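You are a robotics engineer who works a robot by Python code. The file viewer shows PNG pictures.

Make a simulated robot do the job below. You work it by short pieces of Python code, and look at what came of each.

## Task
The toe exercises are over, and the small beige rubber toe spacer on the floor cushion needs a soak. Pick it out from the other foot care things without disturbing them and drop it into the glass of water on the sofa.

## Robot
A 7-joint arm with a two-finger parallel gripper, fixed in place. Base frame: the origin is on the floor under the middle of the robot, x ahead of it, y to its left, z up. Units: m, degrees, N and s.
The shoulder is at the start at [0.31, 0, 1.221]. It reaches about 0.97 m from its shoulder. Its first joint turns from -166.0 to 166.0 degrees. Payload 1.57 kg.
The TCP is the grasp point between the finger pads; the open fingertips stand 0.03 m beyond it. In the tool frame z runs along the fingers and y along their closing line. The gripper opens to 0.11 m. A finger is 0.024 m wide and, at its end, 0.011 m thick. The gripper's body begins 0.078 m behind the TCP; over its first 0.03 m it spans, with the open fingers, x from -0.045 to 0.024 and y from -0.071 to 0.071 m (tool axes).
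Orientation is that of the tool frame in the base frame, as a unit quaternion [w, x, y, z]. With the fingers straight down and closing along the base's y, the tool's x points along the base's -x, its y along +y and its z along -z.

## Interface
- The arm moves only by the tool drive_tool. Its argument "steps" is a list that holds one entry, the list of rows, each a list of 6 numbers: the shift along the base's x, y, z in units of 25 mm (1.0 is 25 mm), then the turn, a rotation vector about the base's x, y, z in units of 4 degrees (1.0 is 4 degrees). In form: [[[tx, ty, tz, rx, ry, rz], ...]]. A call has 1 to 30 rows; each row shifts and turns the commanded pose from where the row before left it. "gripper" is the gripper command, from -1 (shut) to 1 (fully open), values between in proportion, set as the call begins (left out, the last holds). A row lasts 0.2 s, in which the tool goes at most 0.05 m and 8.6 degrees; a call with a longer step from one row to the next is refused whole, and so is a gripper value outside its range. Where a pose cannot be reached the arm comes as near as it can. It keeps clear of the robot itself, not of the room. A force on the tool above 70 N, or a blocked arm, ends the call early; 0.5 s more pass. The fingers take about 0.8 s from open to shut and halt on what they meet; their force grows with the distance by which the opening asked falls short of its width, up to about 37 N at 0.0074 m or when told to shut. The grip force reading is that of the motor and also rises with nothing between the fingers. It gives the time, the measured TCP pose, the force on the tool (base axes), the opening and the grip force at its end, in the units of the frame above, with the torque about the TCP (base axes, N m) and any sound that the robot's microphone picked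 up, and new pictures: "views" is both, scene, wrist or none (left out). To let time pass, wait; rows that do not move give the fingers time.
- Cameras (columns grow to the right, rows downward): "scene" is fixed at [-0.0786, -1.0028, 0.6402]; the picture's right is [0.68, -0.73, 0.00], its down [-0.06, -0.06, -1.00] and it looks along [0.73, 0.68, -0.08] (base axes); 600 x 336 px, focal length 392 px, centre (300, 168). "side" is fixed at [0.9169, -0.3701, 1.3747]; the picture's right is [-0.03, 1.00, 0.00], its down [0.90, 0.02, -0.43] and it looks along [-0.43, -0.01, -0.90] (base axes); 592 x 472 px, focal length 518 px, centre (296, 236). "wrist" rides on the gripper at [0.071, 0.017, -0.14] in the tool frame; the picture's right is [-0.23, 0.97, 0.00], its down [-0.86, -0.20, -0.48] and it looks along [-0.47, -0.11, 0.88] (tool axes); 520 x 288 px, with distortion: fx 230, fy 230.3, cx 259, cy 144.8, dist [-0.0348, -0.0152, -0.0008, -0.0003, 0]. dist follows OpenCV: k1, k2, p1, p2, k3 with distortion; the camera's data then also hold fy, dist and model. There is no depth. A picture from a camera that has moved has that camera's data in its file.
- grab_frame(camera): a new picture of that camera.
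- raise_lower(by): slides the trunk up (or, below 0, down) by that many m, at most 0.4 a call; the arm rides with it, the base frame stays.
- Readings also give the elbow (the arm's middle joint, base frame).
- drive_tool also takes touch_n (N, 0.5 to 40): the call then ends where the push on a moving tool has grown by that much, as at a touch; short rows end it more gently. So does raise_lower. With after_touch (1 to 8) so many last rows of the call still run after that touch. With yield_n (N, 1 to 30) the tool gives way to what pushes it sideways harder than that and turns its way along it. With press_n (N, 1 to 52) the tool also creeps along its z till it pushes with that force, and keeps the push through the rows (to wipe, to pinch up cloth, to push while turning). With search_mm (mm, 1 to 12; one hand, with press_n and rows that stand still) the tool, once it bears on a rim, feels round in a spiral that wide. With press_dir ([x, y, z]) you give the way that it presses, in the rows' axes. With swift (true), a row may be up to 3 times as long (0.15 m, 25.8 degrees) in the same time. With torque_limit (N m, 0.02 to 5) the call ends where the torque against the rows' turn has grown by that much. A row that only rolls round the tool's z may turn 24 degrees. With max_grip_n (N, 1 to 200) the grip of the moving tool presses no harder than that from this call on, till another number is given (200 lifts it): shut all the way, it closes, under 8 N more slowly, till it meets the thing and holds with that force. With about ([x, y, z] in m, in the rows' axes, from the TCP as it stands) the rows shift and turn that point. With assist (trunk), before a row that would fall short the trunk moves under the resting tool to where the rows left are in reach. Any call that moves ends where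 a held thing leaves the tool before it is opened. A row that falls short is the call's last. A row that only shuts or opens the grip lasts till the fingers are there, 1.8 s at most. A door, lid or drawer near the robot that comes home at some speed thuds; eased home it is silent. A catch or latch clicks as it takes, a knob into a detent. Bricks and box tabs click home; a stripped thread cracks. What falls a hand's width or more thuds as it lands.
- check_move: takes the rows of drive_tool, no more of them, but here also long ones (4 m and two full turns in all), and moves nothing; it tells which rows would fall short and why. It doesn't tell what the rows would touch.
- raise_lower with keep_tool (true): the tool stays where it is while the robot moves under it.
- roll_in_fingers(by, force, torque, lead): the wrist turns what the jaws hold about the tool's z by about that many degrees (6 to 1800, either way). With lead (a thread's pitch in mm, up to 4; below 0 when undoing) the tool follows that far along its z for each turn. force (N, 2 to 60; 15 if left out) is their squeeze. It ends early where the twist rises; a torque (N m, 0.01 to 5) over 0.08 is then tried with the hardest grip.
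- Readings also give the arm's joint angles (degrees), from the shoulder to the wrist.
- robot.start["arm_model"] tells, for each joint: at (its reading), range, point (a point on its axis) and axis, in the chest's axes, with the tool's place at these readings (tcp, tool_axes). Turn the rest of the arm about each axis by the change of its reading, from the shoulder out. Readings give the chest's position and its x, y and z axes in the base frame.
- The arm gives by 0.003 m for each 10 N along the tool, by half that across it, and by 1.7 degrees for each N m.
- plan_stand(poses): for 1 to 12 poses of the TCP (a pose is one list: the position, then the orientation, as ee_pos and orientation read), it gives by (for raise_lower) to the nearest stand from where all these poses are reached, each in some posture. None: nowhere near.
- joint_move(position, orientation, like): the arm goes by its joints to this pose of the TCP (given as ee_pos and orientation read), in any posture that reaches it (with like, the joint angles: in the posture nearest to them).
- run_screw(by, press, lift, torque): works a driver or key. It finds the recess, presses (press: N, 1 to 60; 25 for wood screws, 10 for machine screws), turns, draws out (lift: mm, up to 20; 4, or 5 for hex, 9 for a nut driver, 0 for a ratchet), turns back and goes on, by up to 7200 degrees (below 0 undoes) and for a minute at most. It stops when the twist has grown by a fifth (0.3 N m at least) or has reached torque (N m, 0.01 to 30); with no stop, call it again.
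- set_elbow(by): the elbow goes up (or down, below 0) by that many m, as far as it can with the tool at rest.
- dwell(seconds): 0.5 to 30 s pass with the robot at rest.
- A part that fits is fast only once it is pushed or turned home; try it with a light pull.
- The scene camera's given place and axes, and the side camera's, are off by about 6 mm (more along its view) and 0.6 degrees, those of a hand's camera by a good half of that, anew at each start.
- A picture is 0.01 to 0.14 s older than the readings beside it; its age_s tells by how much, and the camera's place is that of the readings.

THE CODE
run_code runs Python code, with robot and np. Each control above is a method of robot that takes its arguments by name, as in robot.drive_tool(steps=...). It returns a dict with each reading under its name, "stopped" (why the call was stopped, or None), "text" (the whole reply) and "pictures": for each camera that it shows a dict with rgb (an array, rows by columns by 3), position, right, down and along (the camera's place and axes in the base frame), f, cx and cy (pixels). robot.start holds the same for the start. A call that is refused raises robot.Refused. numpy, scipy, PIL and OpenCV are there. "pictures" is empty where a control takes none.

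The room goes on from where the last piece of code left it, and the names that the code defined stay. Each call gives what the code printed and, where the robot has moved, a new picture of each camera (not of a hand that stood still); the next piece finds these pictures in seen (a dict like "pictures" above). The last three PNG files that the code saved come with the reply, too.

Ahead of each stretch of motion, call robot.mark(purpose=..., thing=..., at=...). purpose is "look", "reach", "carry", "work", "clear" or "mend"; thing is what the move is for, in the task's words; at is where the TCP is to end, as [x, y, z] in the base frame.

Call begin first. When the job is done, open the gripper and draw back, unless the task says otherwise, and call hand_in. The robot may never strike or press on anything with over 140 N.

Request:
begin()

```text
The code runs in /workdir/runs/start0.
clock: 0.0
ee_pos: [0.4297, -0.1996, 0.7123]
orientation: [0.0, 0.0, 1.0, -0.001]
ft_force: [0.2, -0.4, 0.5]
wrist_torque: [0.03, 0.01, 0.02]
width: 0.11
grasp_force: 0.0
joint angles: [31.7, -21.4, 20.1, 133.4, 7.8, -112.9, -47.4]
elbow: [0.2153, 0.0459, 0.8535]
trunk travel left (down, up): [-0.396, 0.214]
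chest position: [0.3101, 0.0005, 1.2253]
chest axes: [[1.0, 0.0002, -0.0002], [-0.0002, 1.0, 0.0], [0.0002, 0.0, 1.0]]
at 0 s; pictures: scene, wrist, side
```

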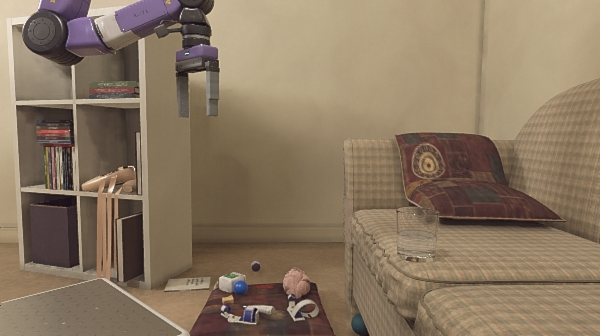

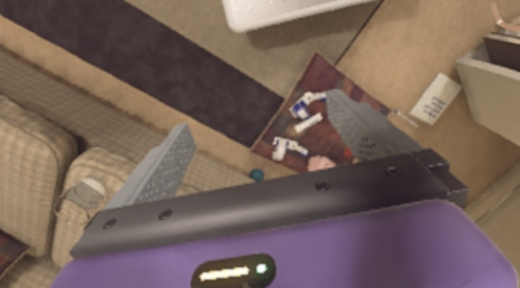

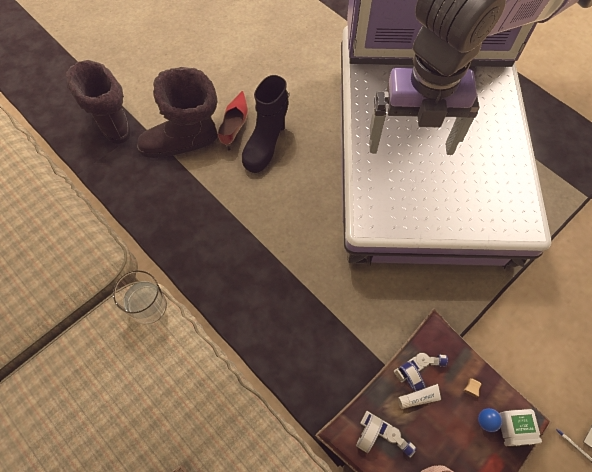

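```python
from PIL import Image
import cv2
P=robot.start['pictures']
for k,v in P.items():
    print(k,{a:b for a,b in v.items() if a!='rgb'})
print({a:b for a,b in robot.start.items() if a!='pictures'})
def crop(p,box,s,name):
    im=Image.fromarray(p['rgb'] if isinstance(p,dict) else p).crop(box)
    im=im.resize((im.width*s,im.height*s),Image.BICUBIC); im.save(name)
crop(P['scene'],(180,250,340,336),6,'a.png')
crop(P['side'],(380,330,560,472),6,'b.png')
crop(P['scene'],(370,190,470,280),8,'c.png')
```

```text
scene {'position': array([-0.0786, -1.0028,  0.6402]), 'right': array([ 0.6791, -0.734 ,  0.    ]), 'down': array([-0.0598, -0.0553, -0.9967]), 'along': array([ 0.7316,  0.6768, -0.0814]), 'f': 391.6, 'cx': 300.0, 'cy': 168.0, 'age_s': 0.017}
wrist {'position': array([ 0.3585, -0.181 ,  0.8519]), 'right': array([2.259e-01, 9.741e-01, 6.000e-04]), 'down': array([ 0.8557, -0.1987,  0.4777]), 'along': array([ 0.4655, -0.1074, -0.8785]), 'f': 230.0, 'cx': 259.0, 'cy': 144.8, 'fy': 230.3, 'dist': array([-0.0348, -0.0152, -0.0008, -0.0003,  0.    ]), 'model': 'radial', 'age_s': 0.022}
side {'position': array([ 0.9169, -0.3701,  1.3747]), 'right': array([-0.0269,  0.9996,  0.    ]), 'down': array([ 0.9031,  0.0243, -0.4287]), 'along': array([-0.4285, -0.0115, -0.9035]), 'f': 518.4, 'cx': 296.0, 'cy': 236.0, 'age_s': 0.038}
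{'stopped': None, 'text': 'clock: 0.0\nee_pos: [0.4297, -0.1996, 0.7123]\norientation: [0.0, 0.0, 1.0, -0.001]\nft_force: [0.2, -0.4, 0.5]\nwrist_torque: [0.03, 0.01, 0.02]\nwidth: 0.11\ngrasp_force: 0.0\njoint angles: [31.7, -21.4, 20.1, 133.4, 7.8, -112.9, -47.4]\nelbow: [0.2153, 0.0459, 0.8535]\ntrunk travel left (down, up): [-0.396, 0.214]\nchest position: [0.3101, 0.0005, 1.2253]\nchest axes: [[1.0, 0.0002, -0.0002], [-0.0002, 1.0, 0.0], [0.0002, 0.0, 1.0]]', 'clock': 0.0, 'ee_pos': [0.4297, -0.1996, 0.7123], 'orientation': [0.0, 0.0, 1.0, -0.001], 'ft_force': [0.2, -0.4, 0.5], 'wrist_torque': [0.03, 0.01, 0.02], 'width': 0.11, 'grasp_force': 0.0, 'joint angles': [31.7, -21.4, 20.1, 133.4, 7.8, -112.9, -47.4], 'elbow': [0.2153, 0.0459, 0.8535], 'trunk travel left (down, up)': [-0.396, 0.214], 'chest position': [0.3101, 0.0005, 1.2253], 'chest axes': [[1.0, 0.0002, -0.0002], [-0.0002, 1.0, 0.0], [0.0002, 0.0, 1.0]], 'arm_model': {'at': [31.68, -21.45, 20.09, 133.36, 7.84, -112.91, -47.42], 'range': [[-164.0, 164.0], [-84.0, 124.0], [-147.0, 147.0], [2.0, 147.0], [-164.0, 164.0], [-115.0, 115.0], [-172.0, 172.0]], 'point': [[-0.0003, 0.0, 0.0948], [-0.0003, 0.0, -0.0052], [-0.0359, 0.022, -0.1117], [-0.0975, 0.0447, -0.3734], [-0.0239, -0.043, -0.3659], [0.1195, -0.1991, -0.2763], [0.1195, -0.1991, -0.3463]], 'axis': [[0.0002, 0.0, -1.0], [-0.5252, -0.851, -0.0001], [-0.311, 0.1921, -0.9308], [-0.7653, -0.6314, 0.1254], [0.6233, -0.6782, 0.3894], [-0.7362, -0.6767, -0.0002], [0.0002, 0.0, -1.0]], 'slides': [False, False, False, False, False, False, False], 'tcp': [0.1196, -0.1991, -0.5193], 'tool_axes': [[-1.0, -0.0001, -0.0002], [-0.0001, 1.0, 0.0], [0.0002, 0.0, -1.0]]}}
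at 0 s; pictures: a.png, b.png, c.png
```

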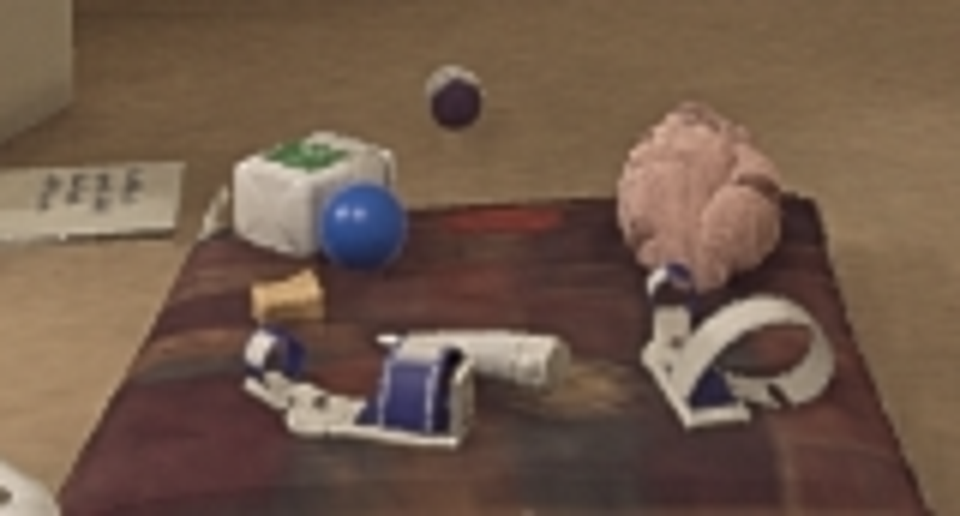

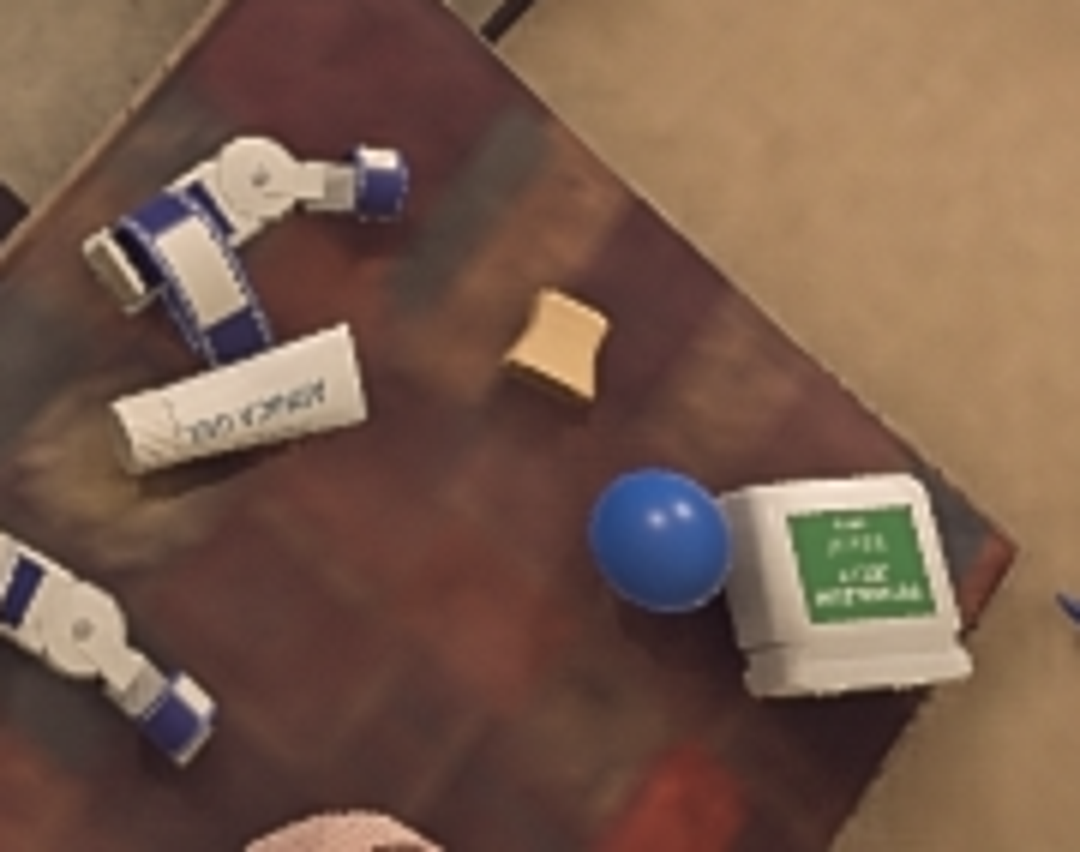

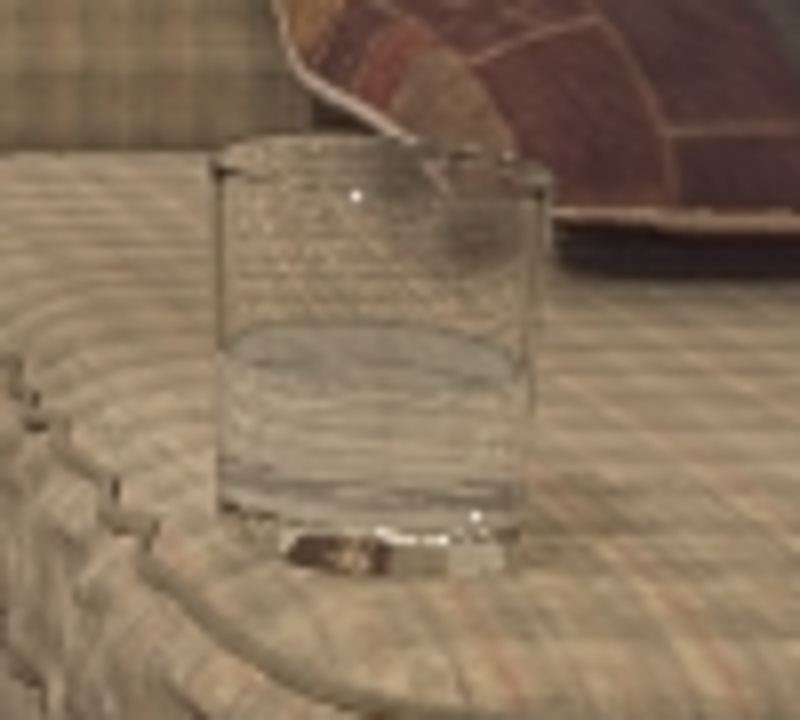

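```python
def ray(p,u,v):
    if 'dist' in p:
        K=np.array([[p['f'],0,p['cx']],[0,p['fy'],p['cy']],[0,0,1]])
        x,y=cv2.undistortPoints(np.array([[[u,v]]],float),K,np.array(p['dist']))[0,0]
    else: x=(u-p['cx'])/p['f']; y=(v-p['cy'])/p['f']
    d=p['along']+x*p['right']+y*p['down']
    return np.array(p['position']),d/np.linalg.norm(d)
def proj(p,X):
    d=np.array(X)-p['position']; c=np.array([d@p['right'],d@p['down'],d@p['along']])
    if 'dist' in p:
        K=np.array([[p['f'],0,p['cx']],[0,p['fy'],p['cy']],[0,0,1]])
        return cv2.projectPoints(c[None],np.zeros(3),np.zeros(3),K,np.array(p['dist']))[0][0,0]
    return np.array([p['cx']+p['f']*c[0]/c[2],p['cy']+p['f']*c[1]/c[2]])
def tri(*rs):
    A=np.zeros((3,3));b=np.zeros(3)
    for o,d in rs:
        M=np.eye(3)-np.outer(d,d);A+=M;b+=M@o
    X=np.linalg.solve(A,b)
    return X,[np.linalg.norm(np.cross(X-o,d)) for o,d in rs]
def atz(r,z):
    o,d=r;return o+d*(z-o[2])/d[2]
np.set_printoptions(precision=4,suppress=True)
sc,sd,wr=P['scene'],P['side'],P['wrist']
print('spacer',tri(ray(sc,180+288/6,250+295/6),ray(sd,380+558/6,330+345/6)))
print('ball',tri(ray(sc,180+363/6,250+226/6),ray(sd,380+659/6,330+540/6)))
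print('glass rim',tri(ray(sc,370+382/8,190+170/8),ray(sd,136,292)))
crop(sd,(100,255,190,335),10,'a.png')
crop(sd,(450,365,500,410),20,'b.png')
crop(wr,(40,150,140,230),8,'c.png')
```

```text
spacer (array([0.7001, 0.0506, 0.089 ]), [np.float64(0.0004150869678702539), np.float64(0.0004150869678700094)])
ball (array([0.7749, 0.0772, 0.1002]), [np.float64(0.0006072491461395157), np.float64(0.0006072491461395334)])
glass rim (array([ 0.6188, -0.6643,  0.4963]), [np.float64(0.0007085303665743406), np.float64(0.00070853036657411)])
at 0 s; pictures: a.png, b.png, c.png
```

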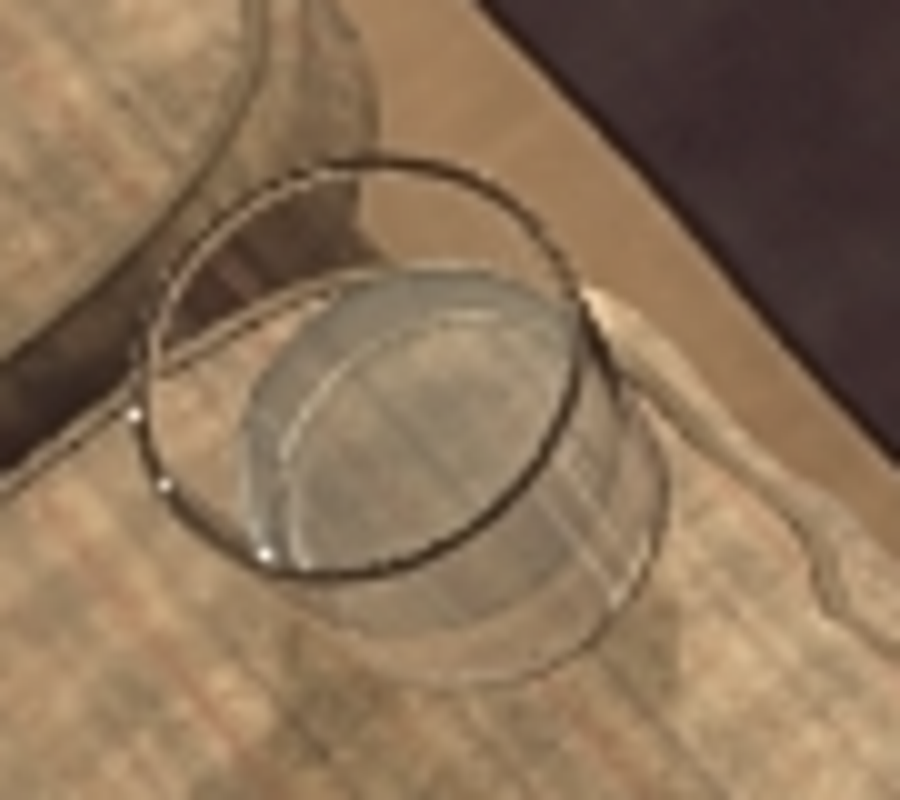

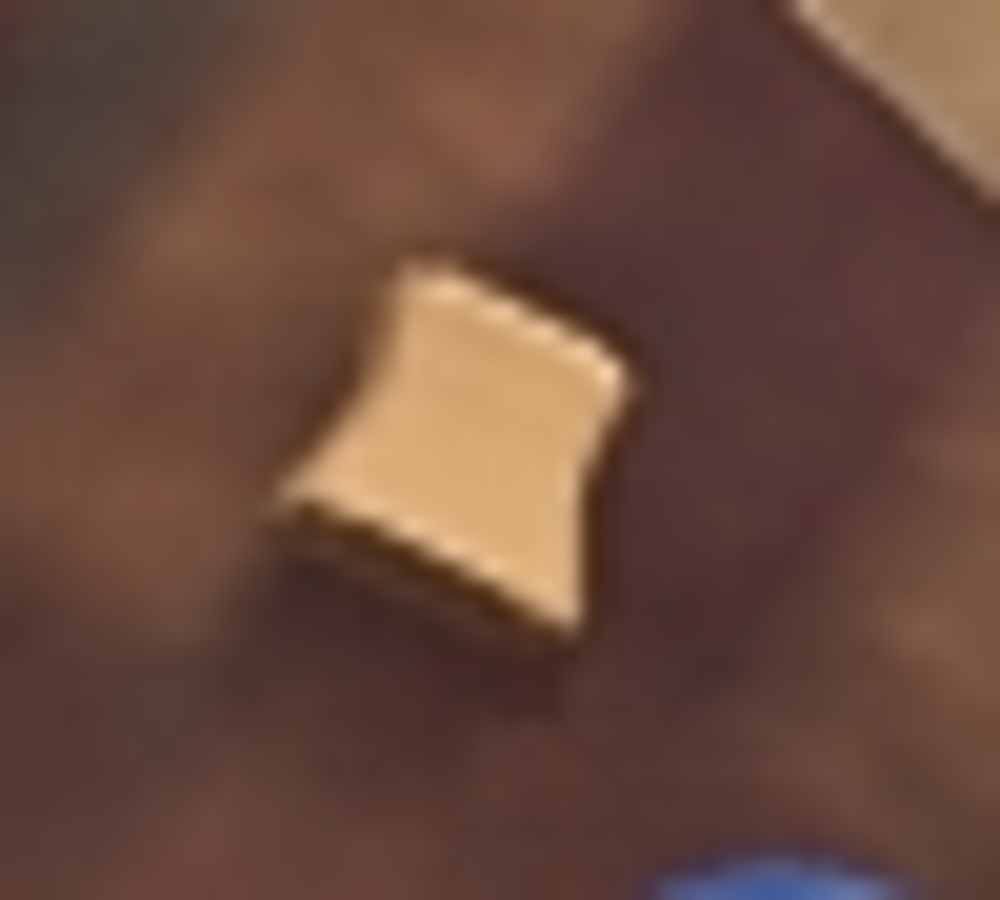

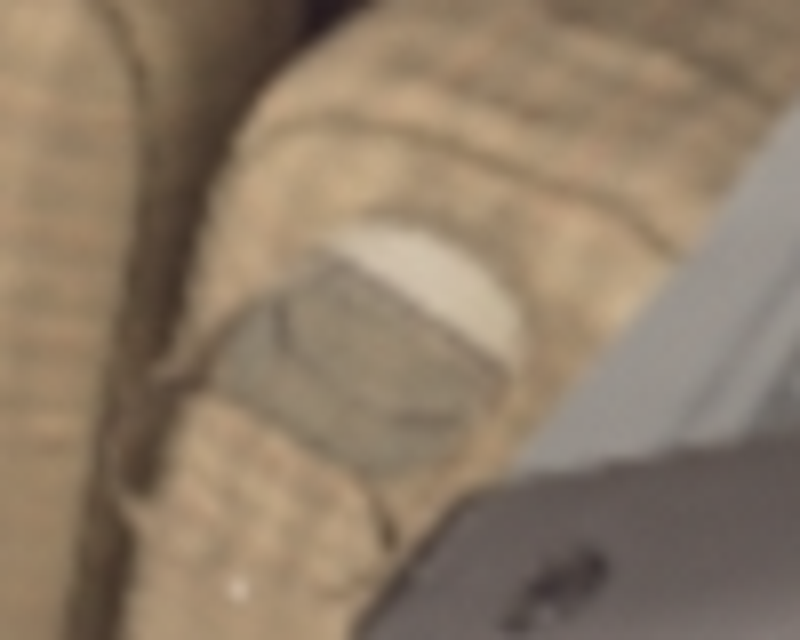

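```python
cs=[(415,265),(630,370),(580,635),(280,495),(372,385),(585,480)]
C=np.array([atz(ray(sd,450+a/20,365+b/20),0.096) for a,b in cs]);print(C)
for i,j in[(0,1),(1,2),(2,3),(3,0),(4,5)]:
    d=C[j]-C[i];print(i,j,np.linalg.norm(d),np.degrees(np.arctan2(d[1],d[0])))
for c in C: print((proj(sc,c)-[215,290])*30)
crop(sc,(215,290,245,310),30,'a.png')
rim=[(365,160),(590,330),(470,530),(320,575),(165,488),(145,380),(230,210)]
R=np.array([atz(ray(sd,100+a/10,255+b/10),0.496) for a,b in rim])
A=np.c_[2*R[:,:2],np.ones(len(R))];s=np.linalg.lstsq(A,(R[:,:2]**2).sum(1),rcond=None)[0];print(s[:2],np.sqrt(s[2]+s[0]**2+s[1]**2))
print('glass base',tri(ray(sc,370+370/8,190+535/8),ray(sd,100+47.5,255+50)))
print('water',tri(ray(sc,370+372/8,190+360/8),ray(sd,100+43.5,255+45.3)))
from scipy.spatial.transform import Rotation as Rot
def quat(Rm):
    q=Rm.as_quat();return [q[3],q[0],q[1],q[2]]
def rot(q): return Rot.from_quat([q[1],q[2],q[3],q[0]])
R0=rot([0,0,1,0])
def ori(yaw): return Rot.from_euler('z',yaw,degrees=True)*R0
for yaw in(-24,66,-114):
    print(yaw,robot.plan_stand(poses=[[0.70,0.05,0.105]+quat(ori(yaw)),[0.70,0.05,0.25]+quat(ori(yaw)),[0.62,-0.664,0.56]+quat(ori(yaw-50))])['text'])
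```

```text
[[0.6793 0.0458 0.096 ]
 [0.691  0.0702 0.096 ]
 [0.722  0.0604 0.096 ]
 [0.7068 0.0265 0.096 ]
 [0.6936 0.039  0.096 ]
 [0.704  0.0632 0.096 ]]
0 1 0.02706038580903967 64.3473095907033
1 2 0.03254834877853587 -17.589559384097633
2 3 0.03715219811703705 -114.2489352654175
3 0 0.03359257223327879 144.89758994761416
4 5 0.026364369465102226 66.67648423356691
[260.518 282.419]
[215.9288 190.2185]
[489.9337 133.036 ]
[566.057  256.2052]
[402.3889 260.5903]
[347.1734 172.9874]
[ 0.6166 -0.6632] 0.039459957701568286
glass base (array([ 0.6145, -0.6664,  0.4084]), [np.float64(3.9074171370260544e-05), np.float64(3.907417137004345e-05)])
water (array([ 0.6188, -0.6631,  0.4498]), [np.float64(0.0005491284419135935), np.float64(0.0005491284419135343)])
-24 by: None
66 by: None
-114 by: None
at 0 s; pictures: scene, wrist, side, a.png
```

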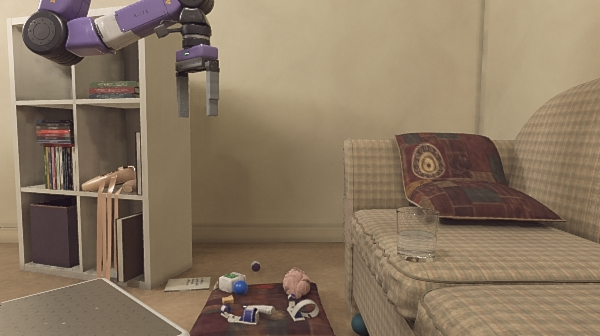

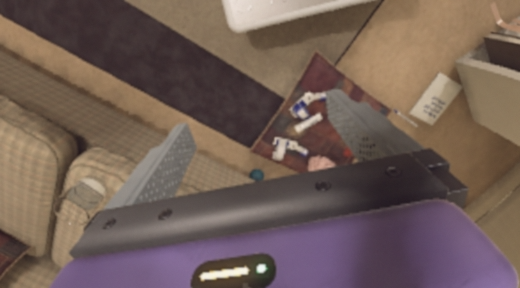

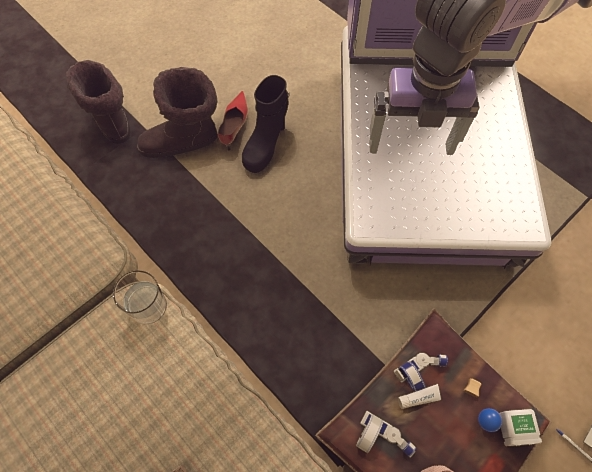

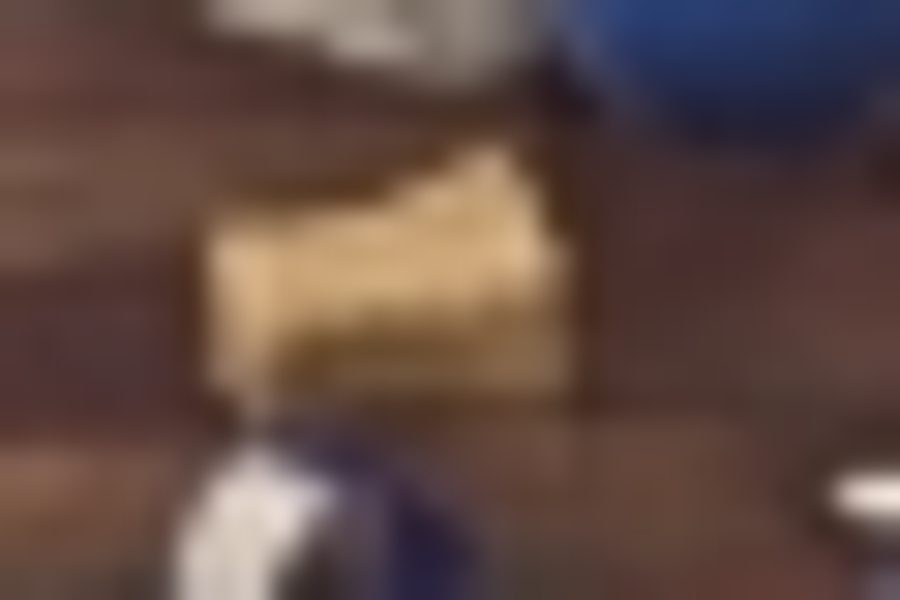

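```python
for yaw in(-24,66,-114):
    print(yaw,[robot.plan_stand(poses=[p+quat(ori(yaw))])['text'] for p in([0.70,0.05,0.105],[0.70,0.05,0.25],[0.62,-0.664,0.56],[0.62,-0.664,0.62])])
def rows(p0,R0_,p1,R1,n):
    d=(np.array(p1)-p0)/n/0.025; r=np.degrees((R1*R0_.inv()).as_rotvec())/n/4
    return [list(map(float,np.r_[d,r]))]*n
p0=np.array(robot.start['ee_pos'])
print(robot.check_move(steps=[rows(p0,R0,[0.7,0.05,0.105],ori(-24),10)])['text'])
print(robot.check_move(steps=[rows(p0,R0,[0.62,-0.664,0.56],ori(-24),10)])['text'])
```

```text
-24 ['by: None', 'by: -0.3', 'by: None', 'by: None']
66 ['by: None', 'by: -0.3', 'by: None', 'by: None']
-114 ['by: None', 'by: -0.3', 'by: None', 'by: None']
would fall short: row 7, 8, 9, 10 (row 7: the arm is stretched; short by 0.036 m and 1.0 degrees; the last pose is in reach with the trunk moved by -0.35 m; with assist the robot looks for a place from which the rows are in reach)
would fall short: row 8, 9, 10 (row 8: the arm is stretched; short by 0.018 m and 1.0 degrees; no clear posture reaches the last pose from here; with assist the robot looks for a place from which the rows are in reach)
at 0 s; pictures: scene, wrist, side
```

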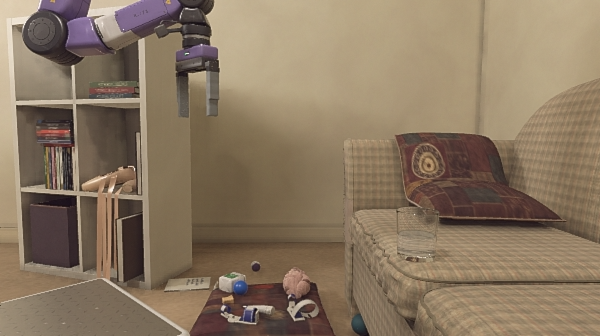

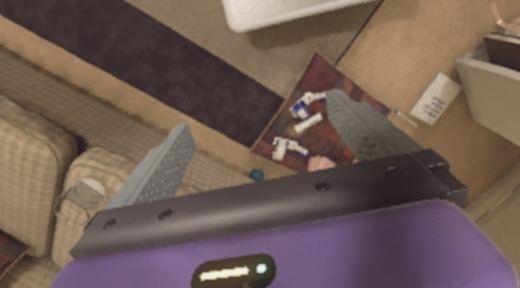

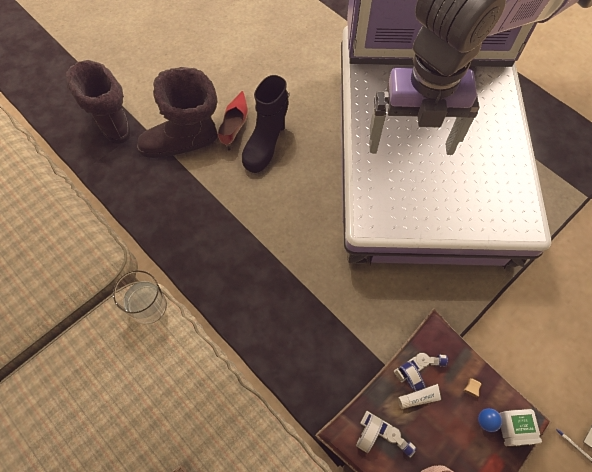

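```python
def ease(n,ramp=3):
    v=np.array([min(1,(i+1)/(ramp+1),(n-i)/(ramp+1)) for i in range(n)]);return np.r_[0,np.cumsum(v)/v.sum()]
def torows(ps,Rs):
    return [[float(x) for x in np.r_[(ps[i+1]-ps[i])/0.025,np.degrees((Rs[i+1]*Rs[i].inv()).as_rotvec())/4]] for i in range(len(ps)-1)]
def line(p0,Ra,p1,Rb,n,ramp=3):
    s=ease(n,ramp);p0=np.array(p0);p1=np.array(p1);rv=(Rb*Ra.inv()).as_rotvec()
    return torows([p0+(p1-p0)*t for t in s],[Rot.from_rotvec(rv*t)*Ra for t in s])
st=line(p0,rot(robot.start['orientation']),[0.70,0.05,0.58],ori(65),14)
print(np.linalg.norm(np.array(st)[:,:3],axis=1).max()*.025,np.linalg.norm(np.array(st)[:,3:],axis=1).max()*4)
print(robot.check_move(steps=[st])['text'])
def lean(yaw,az,t):
    a=np.radians(az);return Rot.from_rotvec(np.radians(t)*np.array([np.sin(a),-np.cos(a),0]))*ori(yaw)
print(lean(-65,-65,20).as_matrix())
for t in (10,15,20,25,30):
    Rg=lean(-65,-65,t);pg=np.array([0.618,-0.664,0.51])-Rg.apply([0,0,.025])
    print(t,robot.plan_stand(poses=[list(pg)+quat(Rg)])['text'],robot.check_move(steps=[rows(p0,R0,pg,Rg,10)])['text'])
print('platform corner',tri(ray(sc,103,279),ray(sd,549,245)))
```

```text
0.035543657243563676 5.909099085112371
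every row is in reach
[[-0.3971  0.9063  0.1445]
 [ 0.8517  0.4226 -0.31  ]
 [-0.342   0.     -0.9397]]
10 by: None would fall short: row 9, 10 (row 9: the arm is stretched; short by 0.051 m and 6.0 degrees; the last pose is in reach with the trunk moved by -0.25 m; with assist the robot looks for a place from which the rows are in reach)
15 by: -0.3 would fall short: row 9, 10 (row 9: the arm is stretched; short by 0.036 m and 4.0 degrees; the last pose is in reach with the trunk moved by -0.2 m; with assist the robot looks for a place from which the rows are in reach)
20 by: -0.3 would fall short: row 9, 10 (row 9: the arm is stretched; short by 0.022 m and 3.0 degrees; the last pose is in reach with the trunk moved by -0.15 m; with assist the robot looks for a place from which the rows are in reach)
25 by: -0.3 would fall short: row 9, 10 (row 9: the arm is stretched; short by 0.009 m and 1.0 degrees; the last pose is in reach with the trunk moved by -0.1 m; with assist the robot looks for a place from which the rows are in reach)
30 by: -0.3 would fall short: row 10 (row 10: the arm is stretched; short by 0.049 m and 7.0 degrees; the last pose is in reach with the trunk moved by -0.2 m; with assist the robot looks for a place from which the rows are in reach)
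platform corner (array([0.3704, 0.2422, 0.2019]), [np.float64(0.0019942937764156838), np.float64(0.00199429377641559)])
at 0 s; pictures: scene, wrist, side
```

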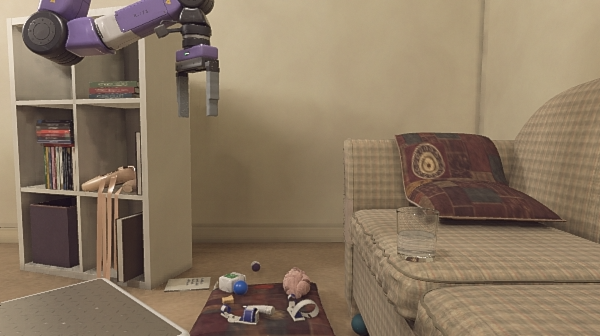

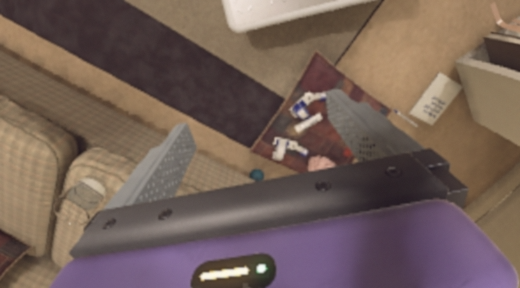

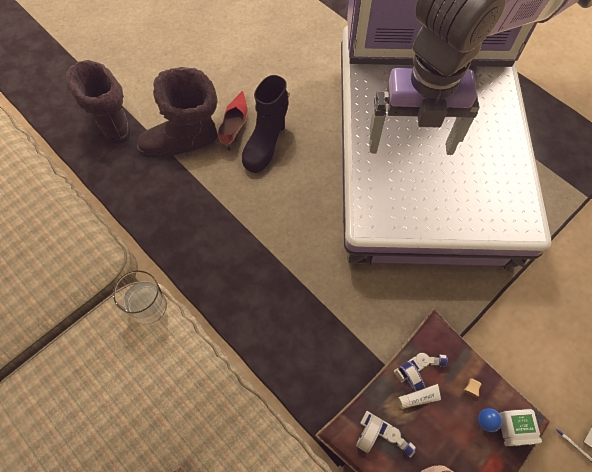

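```python
robot.mark(purpose='reach',thing='small beige rubber toe spacer',at=[0.70,0.05,0.21])
r1=robot.drive_tool(steps=[st],gripper=0.05,views='both');print(r1['text'])
if not r1['stopped']:
    r=robot.raise_lower(by=-0.37);print(r['text'])
```

```text
clock: 3.9
ee_pos: [0.7004, 0.0497, 0.5795]
orientation: [0.0, -0.535, 0.845, 0.003]
ft_force: [0.4, -1.0, 0.9]
wrist_torque: [0.01, -0.01, 0.01]
width: 0.0578
grasp_force: 0.1
joint angles: [2.6, 2.5, -10.2, 89.8, 0.8, -92.4, -57.0]
elbow: [0.3638, 0.004, 0.8408]
joints allow a turn about the tool's z of: [230.0, -110.0]
trunk travel left (down, up): [-0.396, 0.214]
chest position: [0.3104, 0.0007, 1.2252]
chest axes: [[1.0, 0.0, -0.0005], [0.0, 1.0, -0.0002], [0.0005, 0.0002, 1.0]]
clock: 8.7
ee_pos: [0.7012, 0.0508, 0.2094]
orientation: [0.0, -0.536, 0.844, 0.003]
ft_force: [-0.1, 0.3, -0.5]
wrist_torque: [0.0, 0.02, 0.04]
width: 0.0578
grasp_force: 0.1
joint angles: [2.9, 2.5, -10.5, 89.9, 0.8, -92.5, -57.1]
elbow: [0.3668, 0.0019, 0.4728]
trunk travel left (down, up): [-0.026, 0.584]
chest position: [0.3098, -0.0004, 0.8566]
chest axes: [[1.0, 0.0, -0.0005], [0.0, 1.0, -0.0002], [0.0005, 0.0002, 1.0]]
at 9 s; pictures: scene, wrist, side
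```

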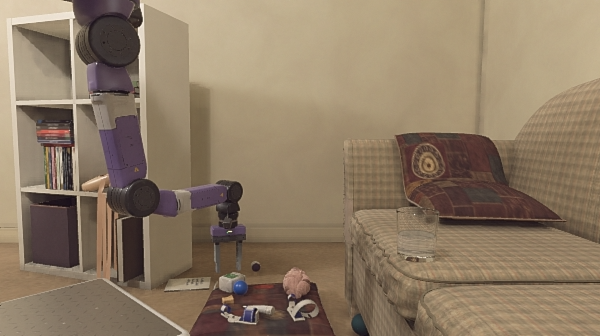

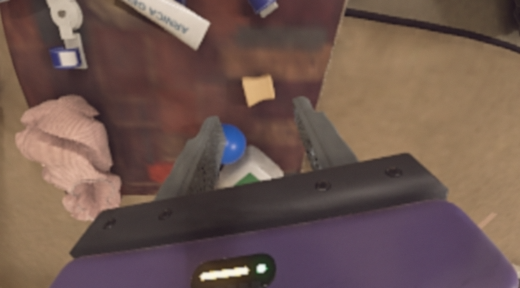

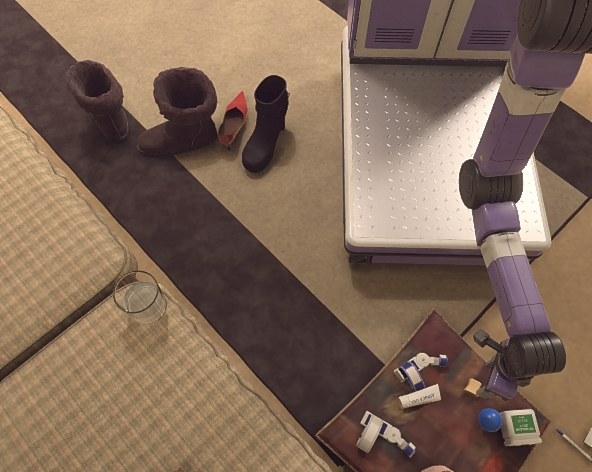

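```python
w2=seen['wrist'];w1=r1['pictures']['wrist'];sc2=seen['scene'];sd2=seen['side'];r2=r
print({a:b for a,b in w2.items() if a!='rgb'})
crop(w2,(190,60,330,170),8,'a.png')
crop(w1,(200,10,320,110),8,'b.png')
crop(sc2,(200,215,270,315),10,'c.png')
for c in C: print((proj(w2,c)-[190,60])*8,(proj(w1,c)-[200,10])*8)
Rn=rot(r['orientation']);pn=np.array(r['ee_pos'])
for y in(-.0289,.0289):
    for x in(-.012,0,.012):
        X=pn+Rn.apply([x,y,.03]);print(x,y,(proj(w2,X)-[190,60])*8,(proj(sc2,X)-[200,215])*10)
```

```text
{'position': array([ 0.6554, -0.0071,  0.3472]), 'right': array([-0.7848,  0.6198,  0.0056]), 'down': array([0.5454, 0.6863, 0.4812]), 'along': array([ 0.2944,  0.3807, -0.8766]), 'f': 230.0, 'cx': 259.0, 'cy': 144.8, 'fy': 230.3, 'dist': array([-0.0348, -0.0152, -0.0008, -0.0003,  0.    ]), 'model': 'radial', 'age_s': 0.04}
[645.7113 146.838 ] [499.3739 275.3192]
[683.1489 335.799 ] [517.4559 364.2185]
[469.6858 413.1187] [422.5143 402.0459]
[397.3443 161.2073] [392.1948 281.9079]
[531.1233 173.1282] [449.9785 287.4019]
[580.0414 353.4367] [471.7904 372.7628]
-0.012 -0.0289 [299.8401 678.7632] [353.6226 558.3907]
0 -0.0289 [265.2939 577.1483] [361.4962 569.722 ]
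0.012 -0.0289 [228.6983 469.3051] [369.5018 581.2434]
-0.012 0.0289 [850.333  564.1661] [184.2795 579.6303]
0 0.0289 [831.6635 455.477 ] [190.8512 591.3285]
0.012 0.0289 [811.7186 339.9112] [197.5349 603.2263]
at 9 s; pictures: a.png, b.png, c.png
```

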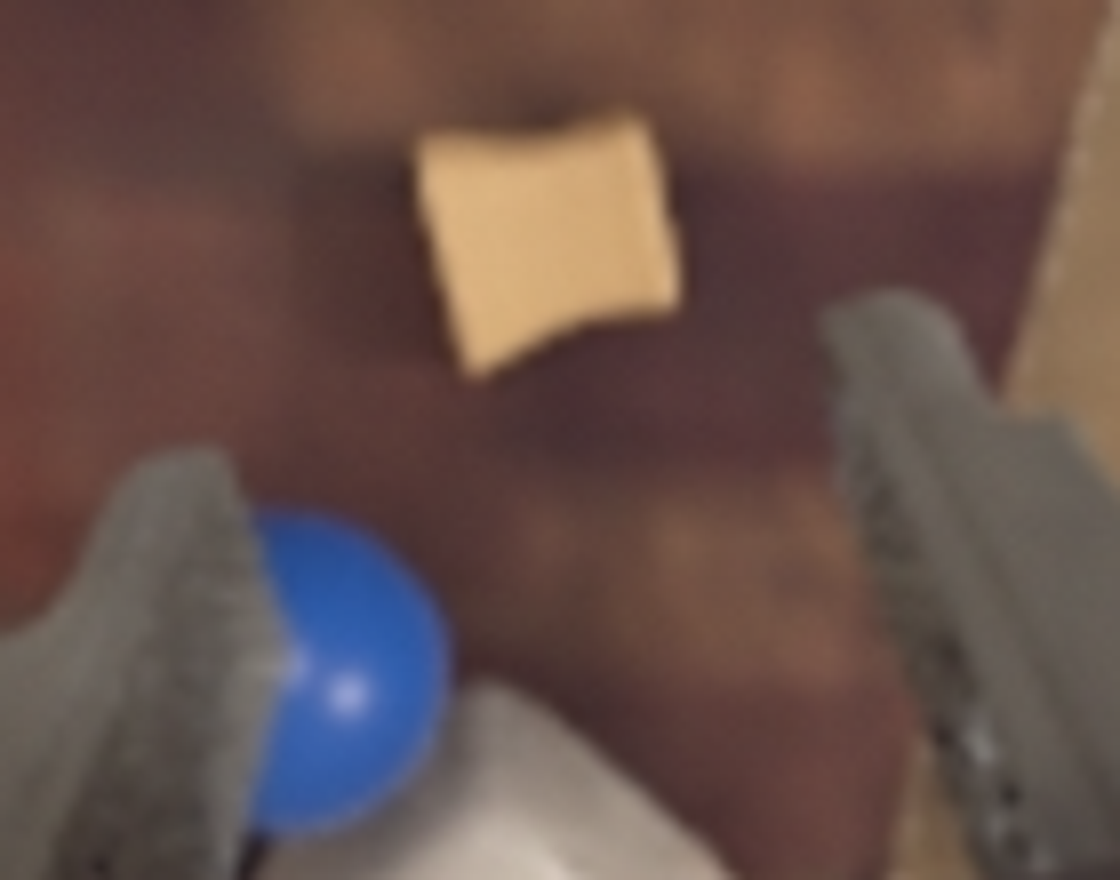

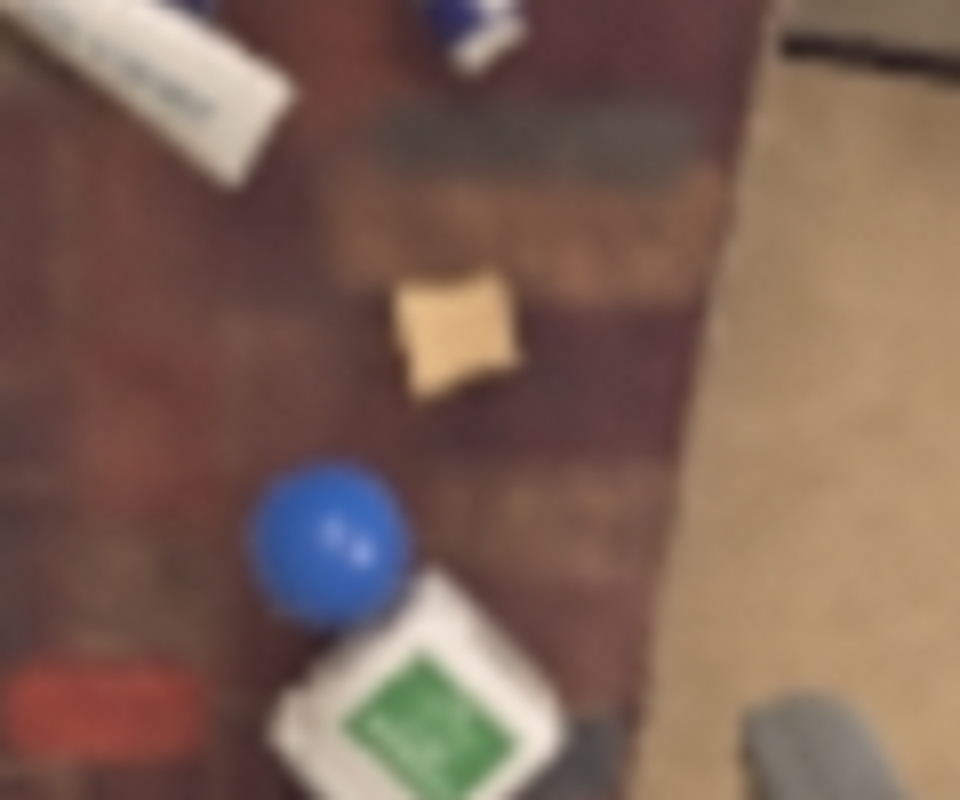

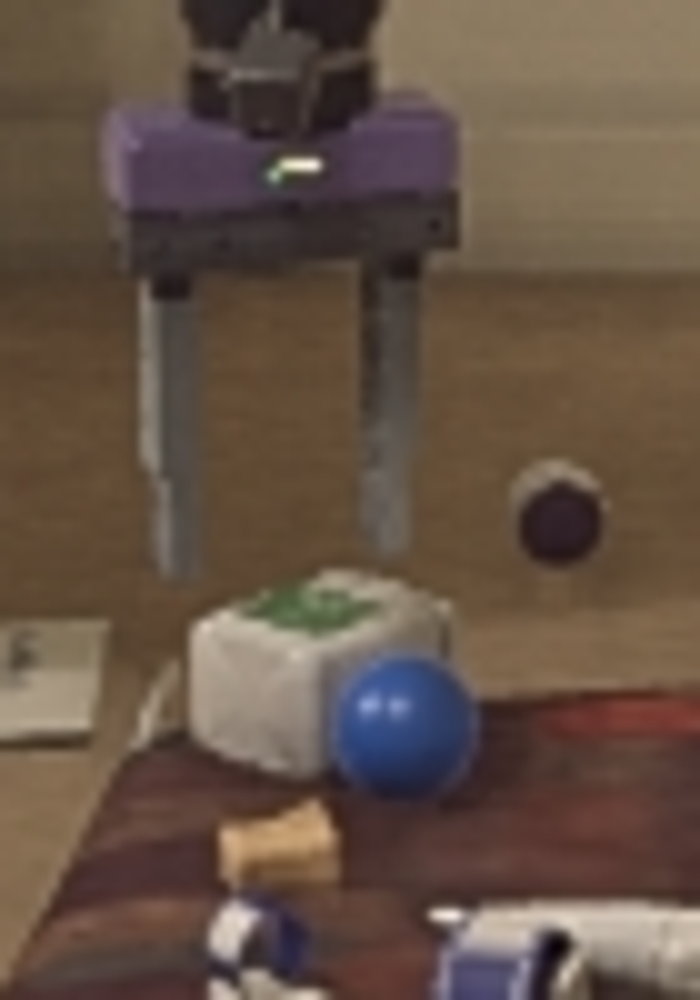

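```python
crop(w2,(0,0,360,220),4,'a.png')
crop(sd,(350,70,500,170),8,'b.png')
crop(sc,(160,35,240,125),10,'c.png')
Rs=rot(robot.start['orientation'])
for y in(-.055,.055):
    for x in(-.012,.012):
        X=p0+Rs.apply([x,y,.03]);print(x,y,(proj(sd,X)-[350,70])*8,(proj(sc,X)-[160,35])*10)
for y in(-.0605,.0605):
        X=p0+Rs.apply([0,y,.03]);print(0,y,(proj(sd,X)-[350,70])*8,(proj(sc,X)-[160,35])*10)
```

```text
-0.012 -0.055 [210.1696 678.8844] [532.2014 822.2741]
0.012 -0.055 [205.4842 579.593 ] [440.906  818.4697]
-0.012 0.055 [762.59   691.9294] [269.6232 837.7705]
0.012 0.055 [751.1112 592.3512] [180.6542 834.5567]
0 -0.0605 [180.3992 628.2881] [501.2584 819.5308]
0 0.0605 [784.3022 642.4784] [213.5496 836.9031]
at 9 s; pictures: a.png, b.png, c.png
```

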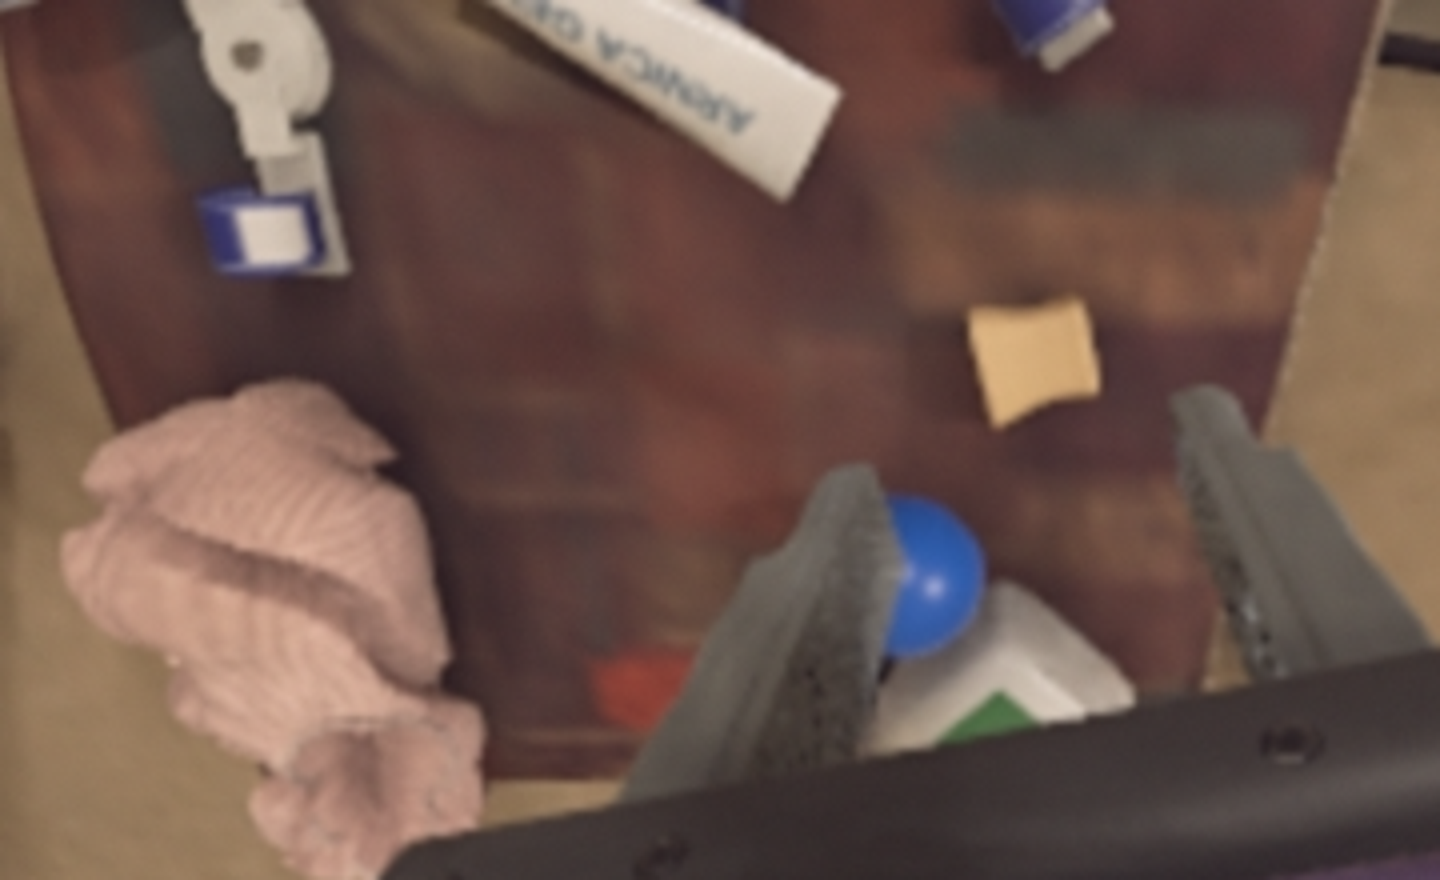

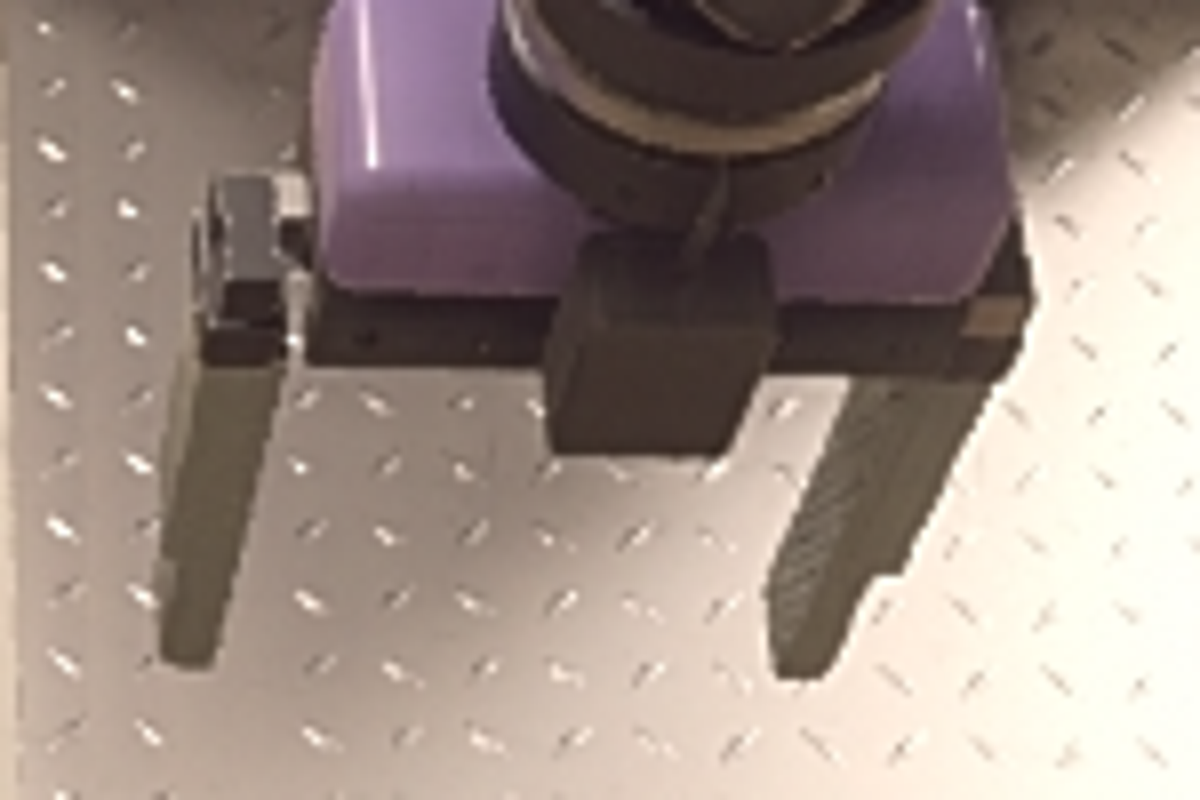

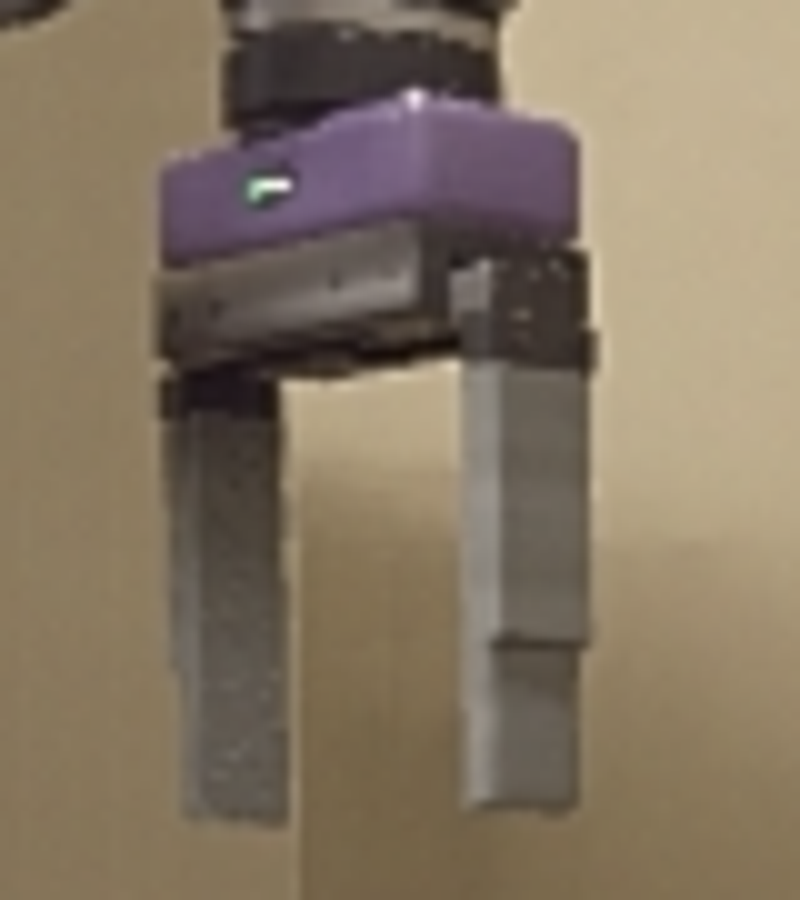

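```python
from scipy.optimize import least_squares
def cc(o,s,a,b): return np.array([o[0]+a/s,o[1]+b/s])
known=[('side',sd,p0+Rs.apply([-.012,-.055,.03]),cc((350,70),8,216,667),.7),('side',sd,p0+Rs.apply([-.012,.055,.03]),cc((350,70),8,776,679),.7),
('scene',sc,p0+Rs.apply([0,-.0605,.03]),cc((160,35),10,522,808),.5),('scene',sc,p0+Rs.apply([0,.0605,.03]),cc((160,35),10,236,823),.5),
('scene',sc,pn+Rn.apply([0,-.0344,.03]),cc((200,215),10,386,546),.5),('scene',sc,pn+Rn.apply([0,.0344,.03]),cc((200,215),10,178,569),.5),
('wrist',w2,pn+Rn.apply([.012,-.0289,.03]),cc((190,60),8,228,452),1.2),('wrist',w2,pn+Rn.apply([.012,.0289,.03]),cc((190,60),8,822,315),1.2)]
S=lambda a,b:('side',sd,cc((450,365),20,a,b)); S6=lambda a,b:('side',sd,cc((380,330),6,a,b))
W2=lambda a,b:('wrist',w2,cc((190,60),8,a,b)); W24=lambda a,b:('wrist',w2,cc((0,0),4,a,b)); W1=lambda a,b:('wrist',w1,cc((200,10),8,a,b)); SC=lambda a,b:('scene',sc,cc((215,290),30,a,b))
unk={'c0':[S(410,260),W2(645,118),W1(505,273)],'c1':[S(635,370),W2(682,305),W1(521,367),SC(210,210)],
'c2':[S(580,635),W2(472,382),W1(418,402),SC(500,145)],'c3':[S(280,495),W2(415,137),W1(392,281),SC(570,255)],
't0':[S6(347,324),W24(843,92),W1(297,93)],'t1':[S6(367,420),W24(787,202),W1(235,190)],'h':[S6(82,629),W24(245,55)],
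'ball':[S6(659,540),('scene',sc,cc((180,250),6,363,226)),W1(331,543),W2(290,670)],
'rim':[('scene',sc,cc((370,190),8,382,170)),('side',sd,cc((100,255),10,365,368))]}
def adj(p,e):
    M=np.c_[p['right'],p['down'],p['along']];q=dict(p);q['position']=p['position']+M@e[:3]
    M=M@Rot.from_rotvec(e[3:]).as_matrix();q['right'],q['down'],q['along']=M.T;return q
idx={'scene':0,'side':1,'wrist':2}
sig=np.array([[.004,.004,.007]+[np.radians(.4)]*3]*2+[[.0025,.0025,.004]+[np.radians(.25)]*3])
def solve():
    X0=np.array([tri(*[ray(p,*uv) for _,p,uv in o])[0] for o in unk.values()])
    def res(x):
        E=x[:18].reshape(3,6);X=x[18:].reshape(-1,3);o=[(E/sig).ravel()]
        for n,p,Y,uv,s in known:o.append((proj(adj(p,E[idx[n]]),Y)-uv)/s)
        for Y,ob in zip(X,unk.values()):
            for n,p,uv in ob:o.append((proj(adj(p,E[idx[n]]),Y)-uv)/.6)
        return np.concatenate(o)
    s=least_squares(res,np.r_[np.zeros(18),X0.ravel()],x_scale=.001)
    sd_=np.sqrt(np.diag(np.linalg.inv(s.jac.T@s.jac)))
    E=s.x[:18].reshape(3,6);X=dict(zip(unk,s.x[18:].reshape(-1,3)));print(s.cost,E/sig)
    for (k,v),e in zip(X.items(),sd_[18:].reshape(-1,3)):print(k,v,e)
    return E,X
E,X=solve()
C2=np.array([X['c%d'%i] for i in range(4)]);print(C2.mean(0))
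for i,j in[(0,1),(3,2)]:
    d=C2[j]-C2[i];print(np.linalg.norm(d),np.degrees(np.arctan2(d[1],d[0])))
print(Rn.inv().apply(C2-pn))
for dz in(.012,.015,.018):print((proj(adj(sc,E[0]),C2[3]-[0,0,dz])-[215,290])*30)
```

```text
8.1054520596097 [[-0.4477 -0.2785 -0.9425 -0.5649 -0.0987 -0.9463]
 [ 0.1528  0.1979  0.2163 -0.2749 -0.3363 -0.1955]
 [-0.1837  1.1387 -0.1612  0.9452  0.1641  0.3739]]
c0 [0.6788 0.0464 0.084 ] [0.001  0.0015 0.0059]
c1 [0.691  0.0719 0.0837] [0.001  0.0012 0.0026]
c2 [0.7227 0.0608 0.0855] [0.0011 0.0012 0.0026]
c3 [0.7062 0.0275 0.0862] [0.001  0.001  0.0025]
t0 [ 0.6955 -0.0338  0.0841] [0.001  0.001  0.0041]
t1 [ 0.7302 -0.0251  0.0676] [0.0012 0.001  0.0039]
h [ 0.8136 -0.1458  0.0782] [0.0015 0.0014 0.0028]
ball [0.7748 0.0782 0.0908] [0.0013 0.0013 0.0025]
rim [ 0.6207 -0.6642  0.4949] [0.0021 0.0019 0.0023]
[0.6997 0.0516 0.0849]
0.02825332378865002 64.33142053824291
0.0371965955114449 63.58823445701248
[[ 0.0139  0.0178  0.1254]
 [-0.0143  0.0176  0.1258]
 [-0.0178 -0.0159  0.1238]
 [ 0.0193 -0.0151  0.123 ]]
[569.0647 367.3007]
[569.2736 392.9984]
[569.4824 418.6862]
at 9 s; pictures: none, as the robot has not moved
```

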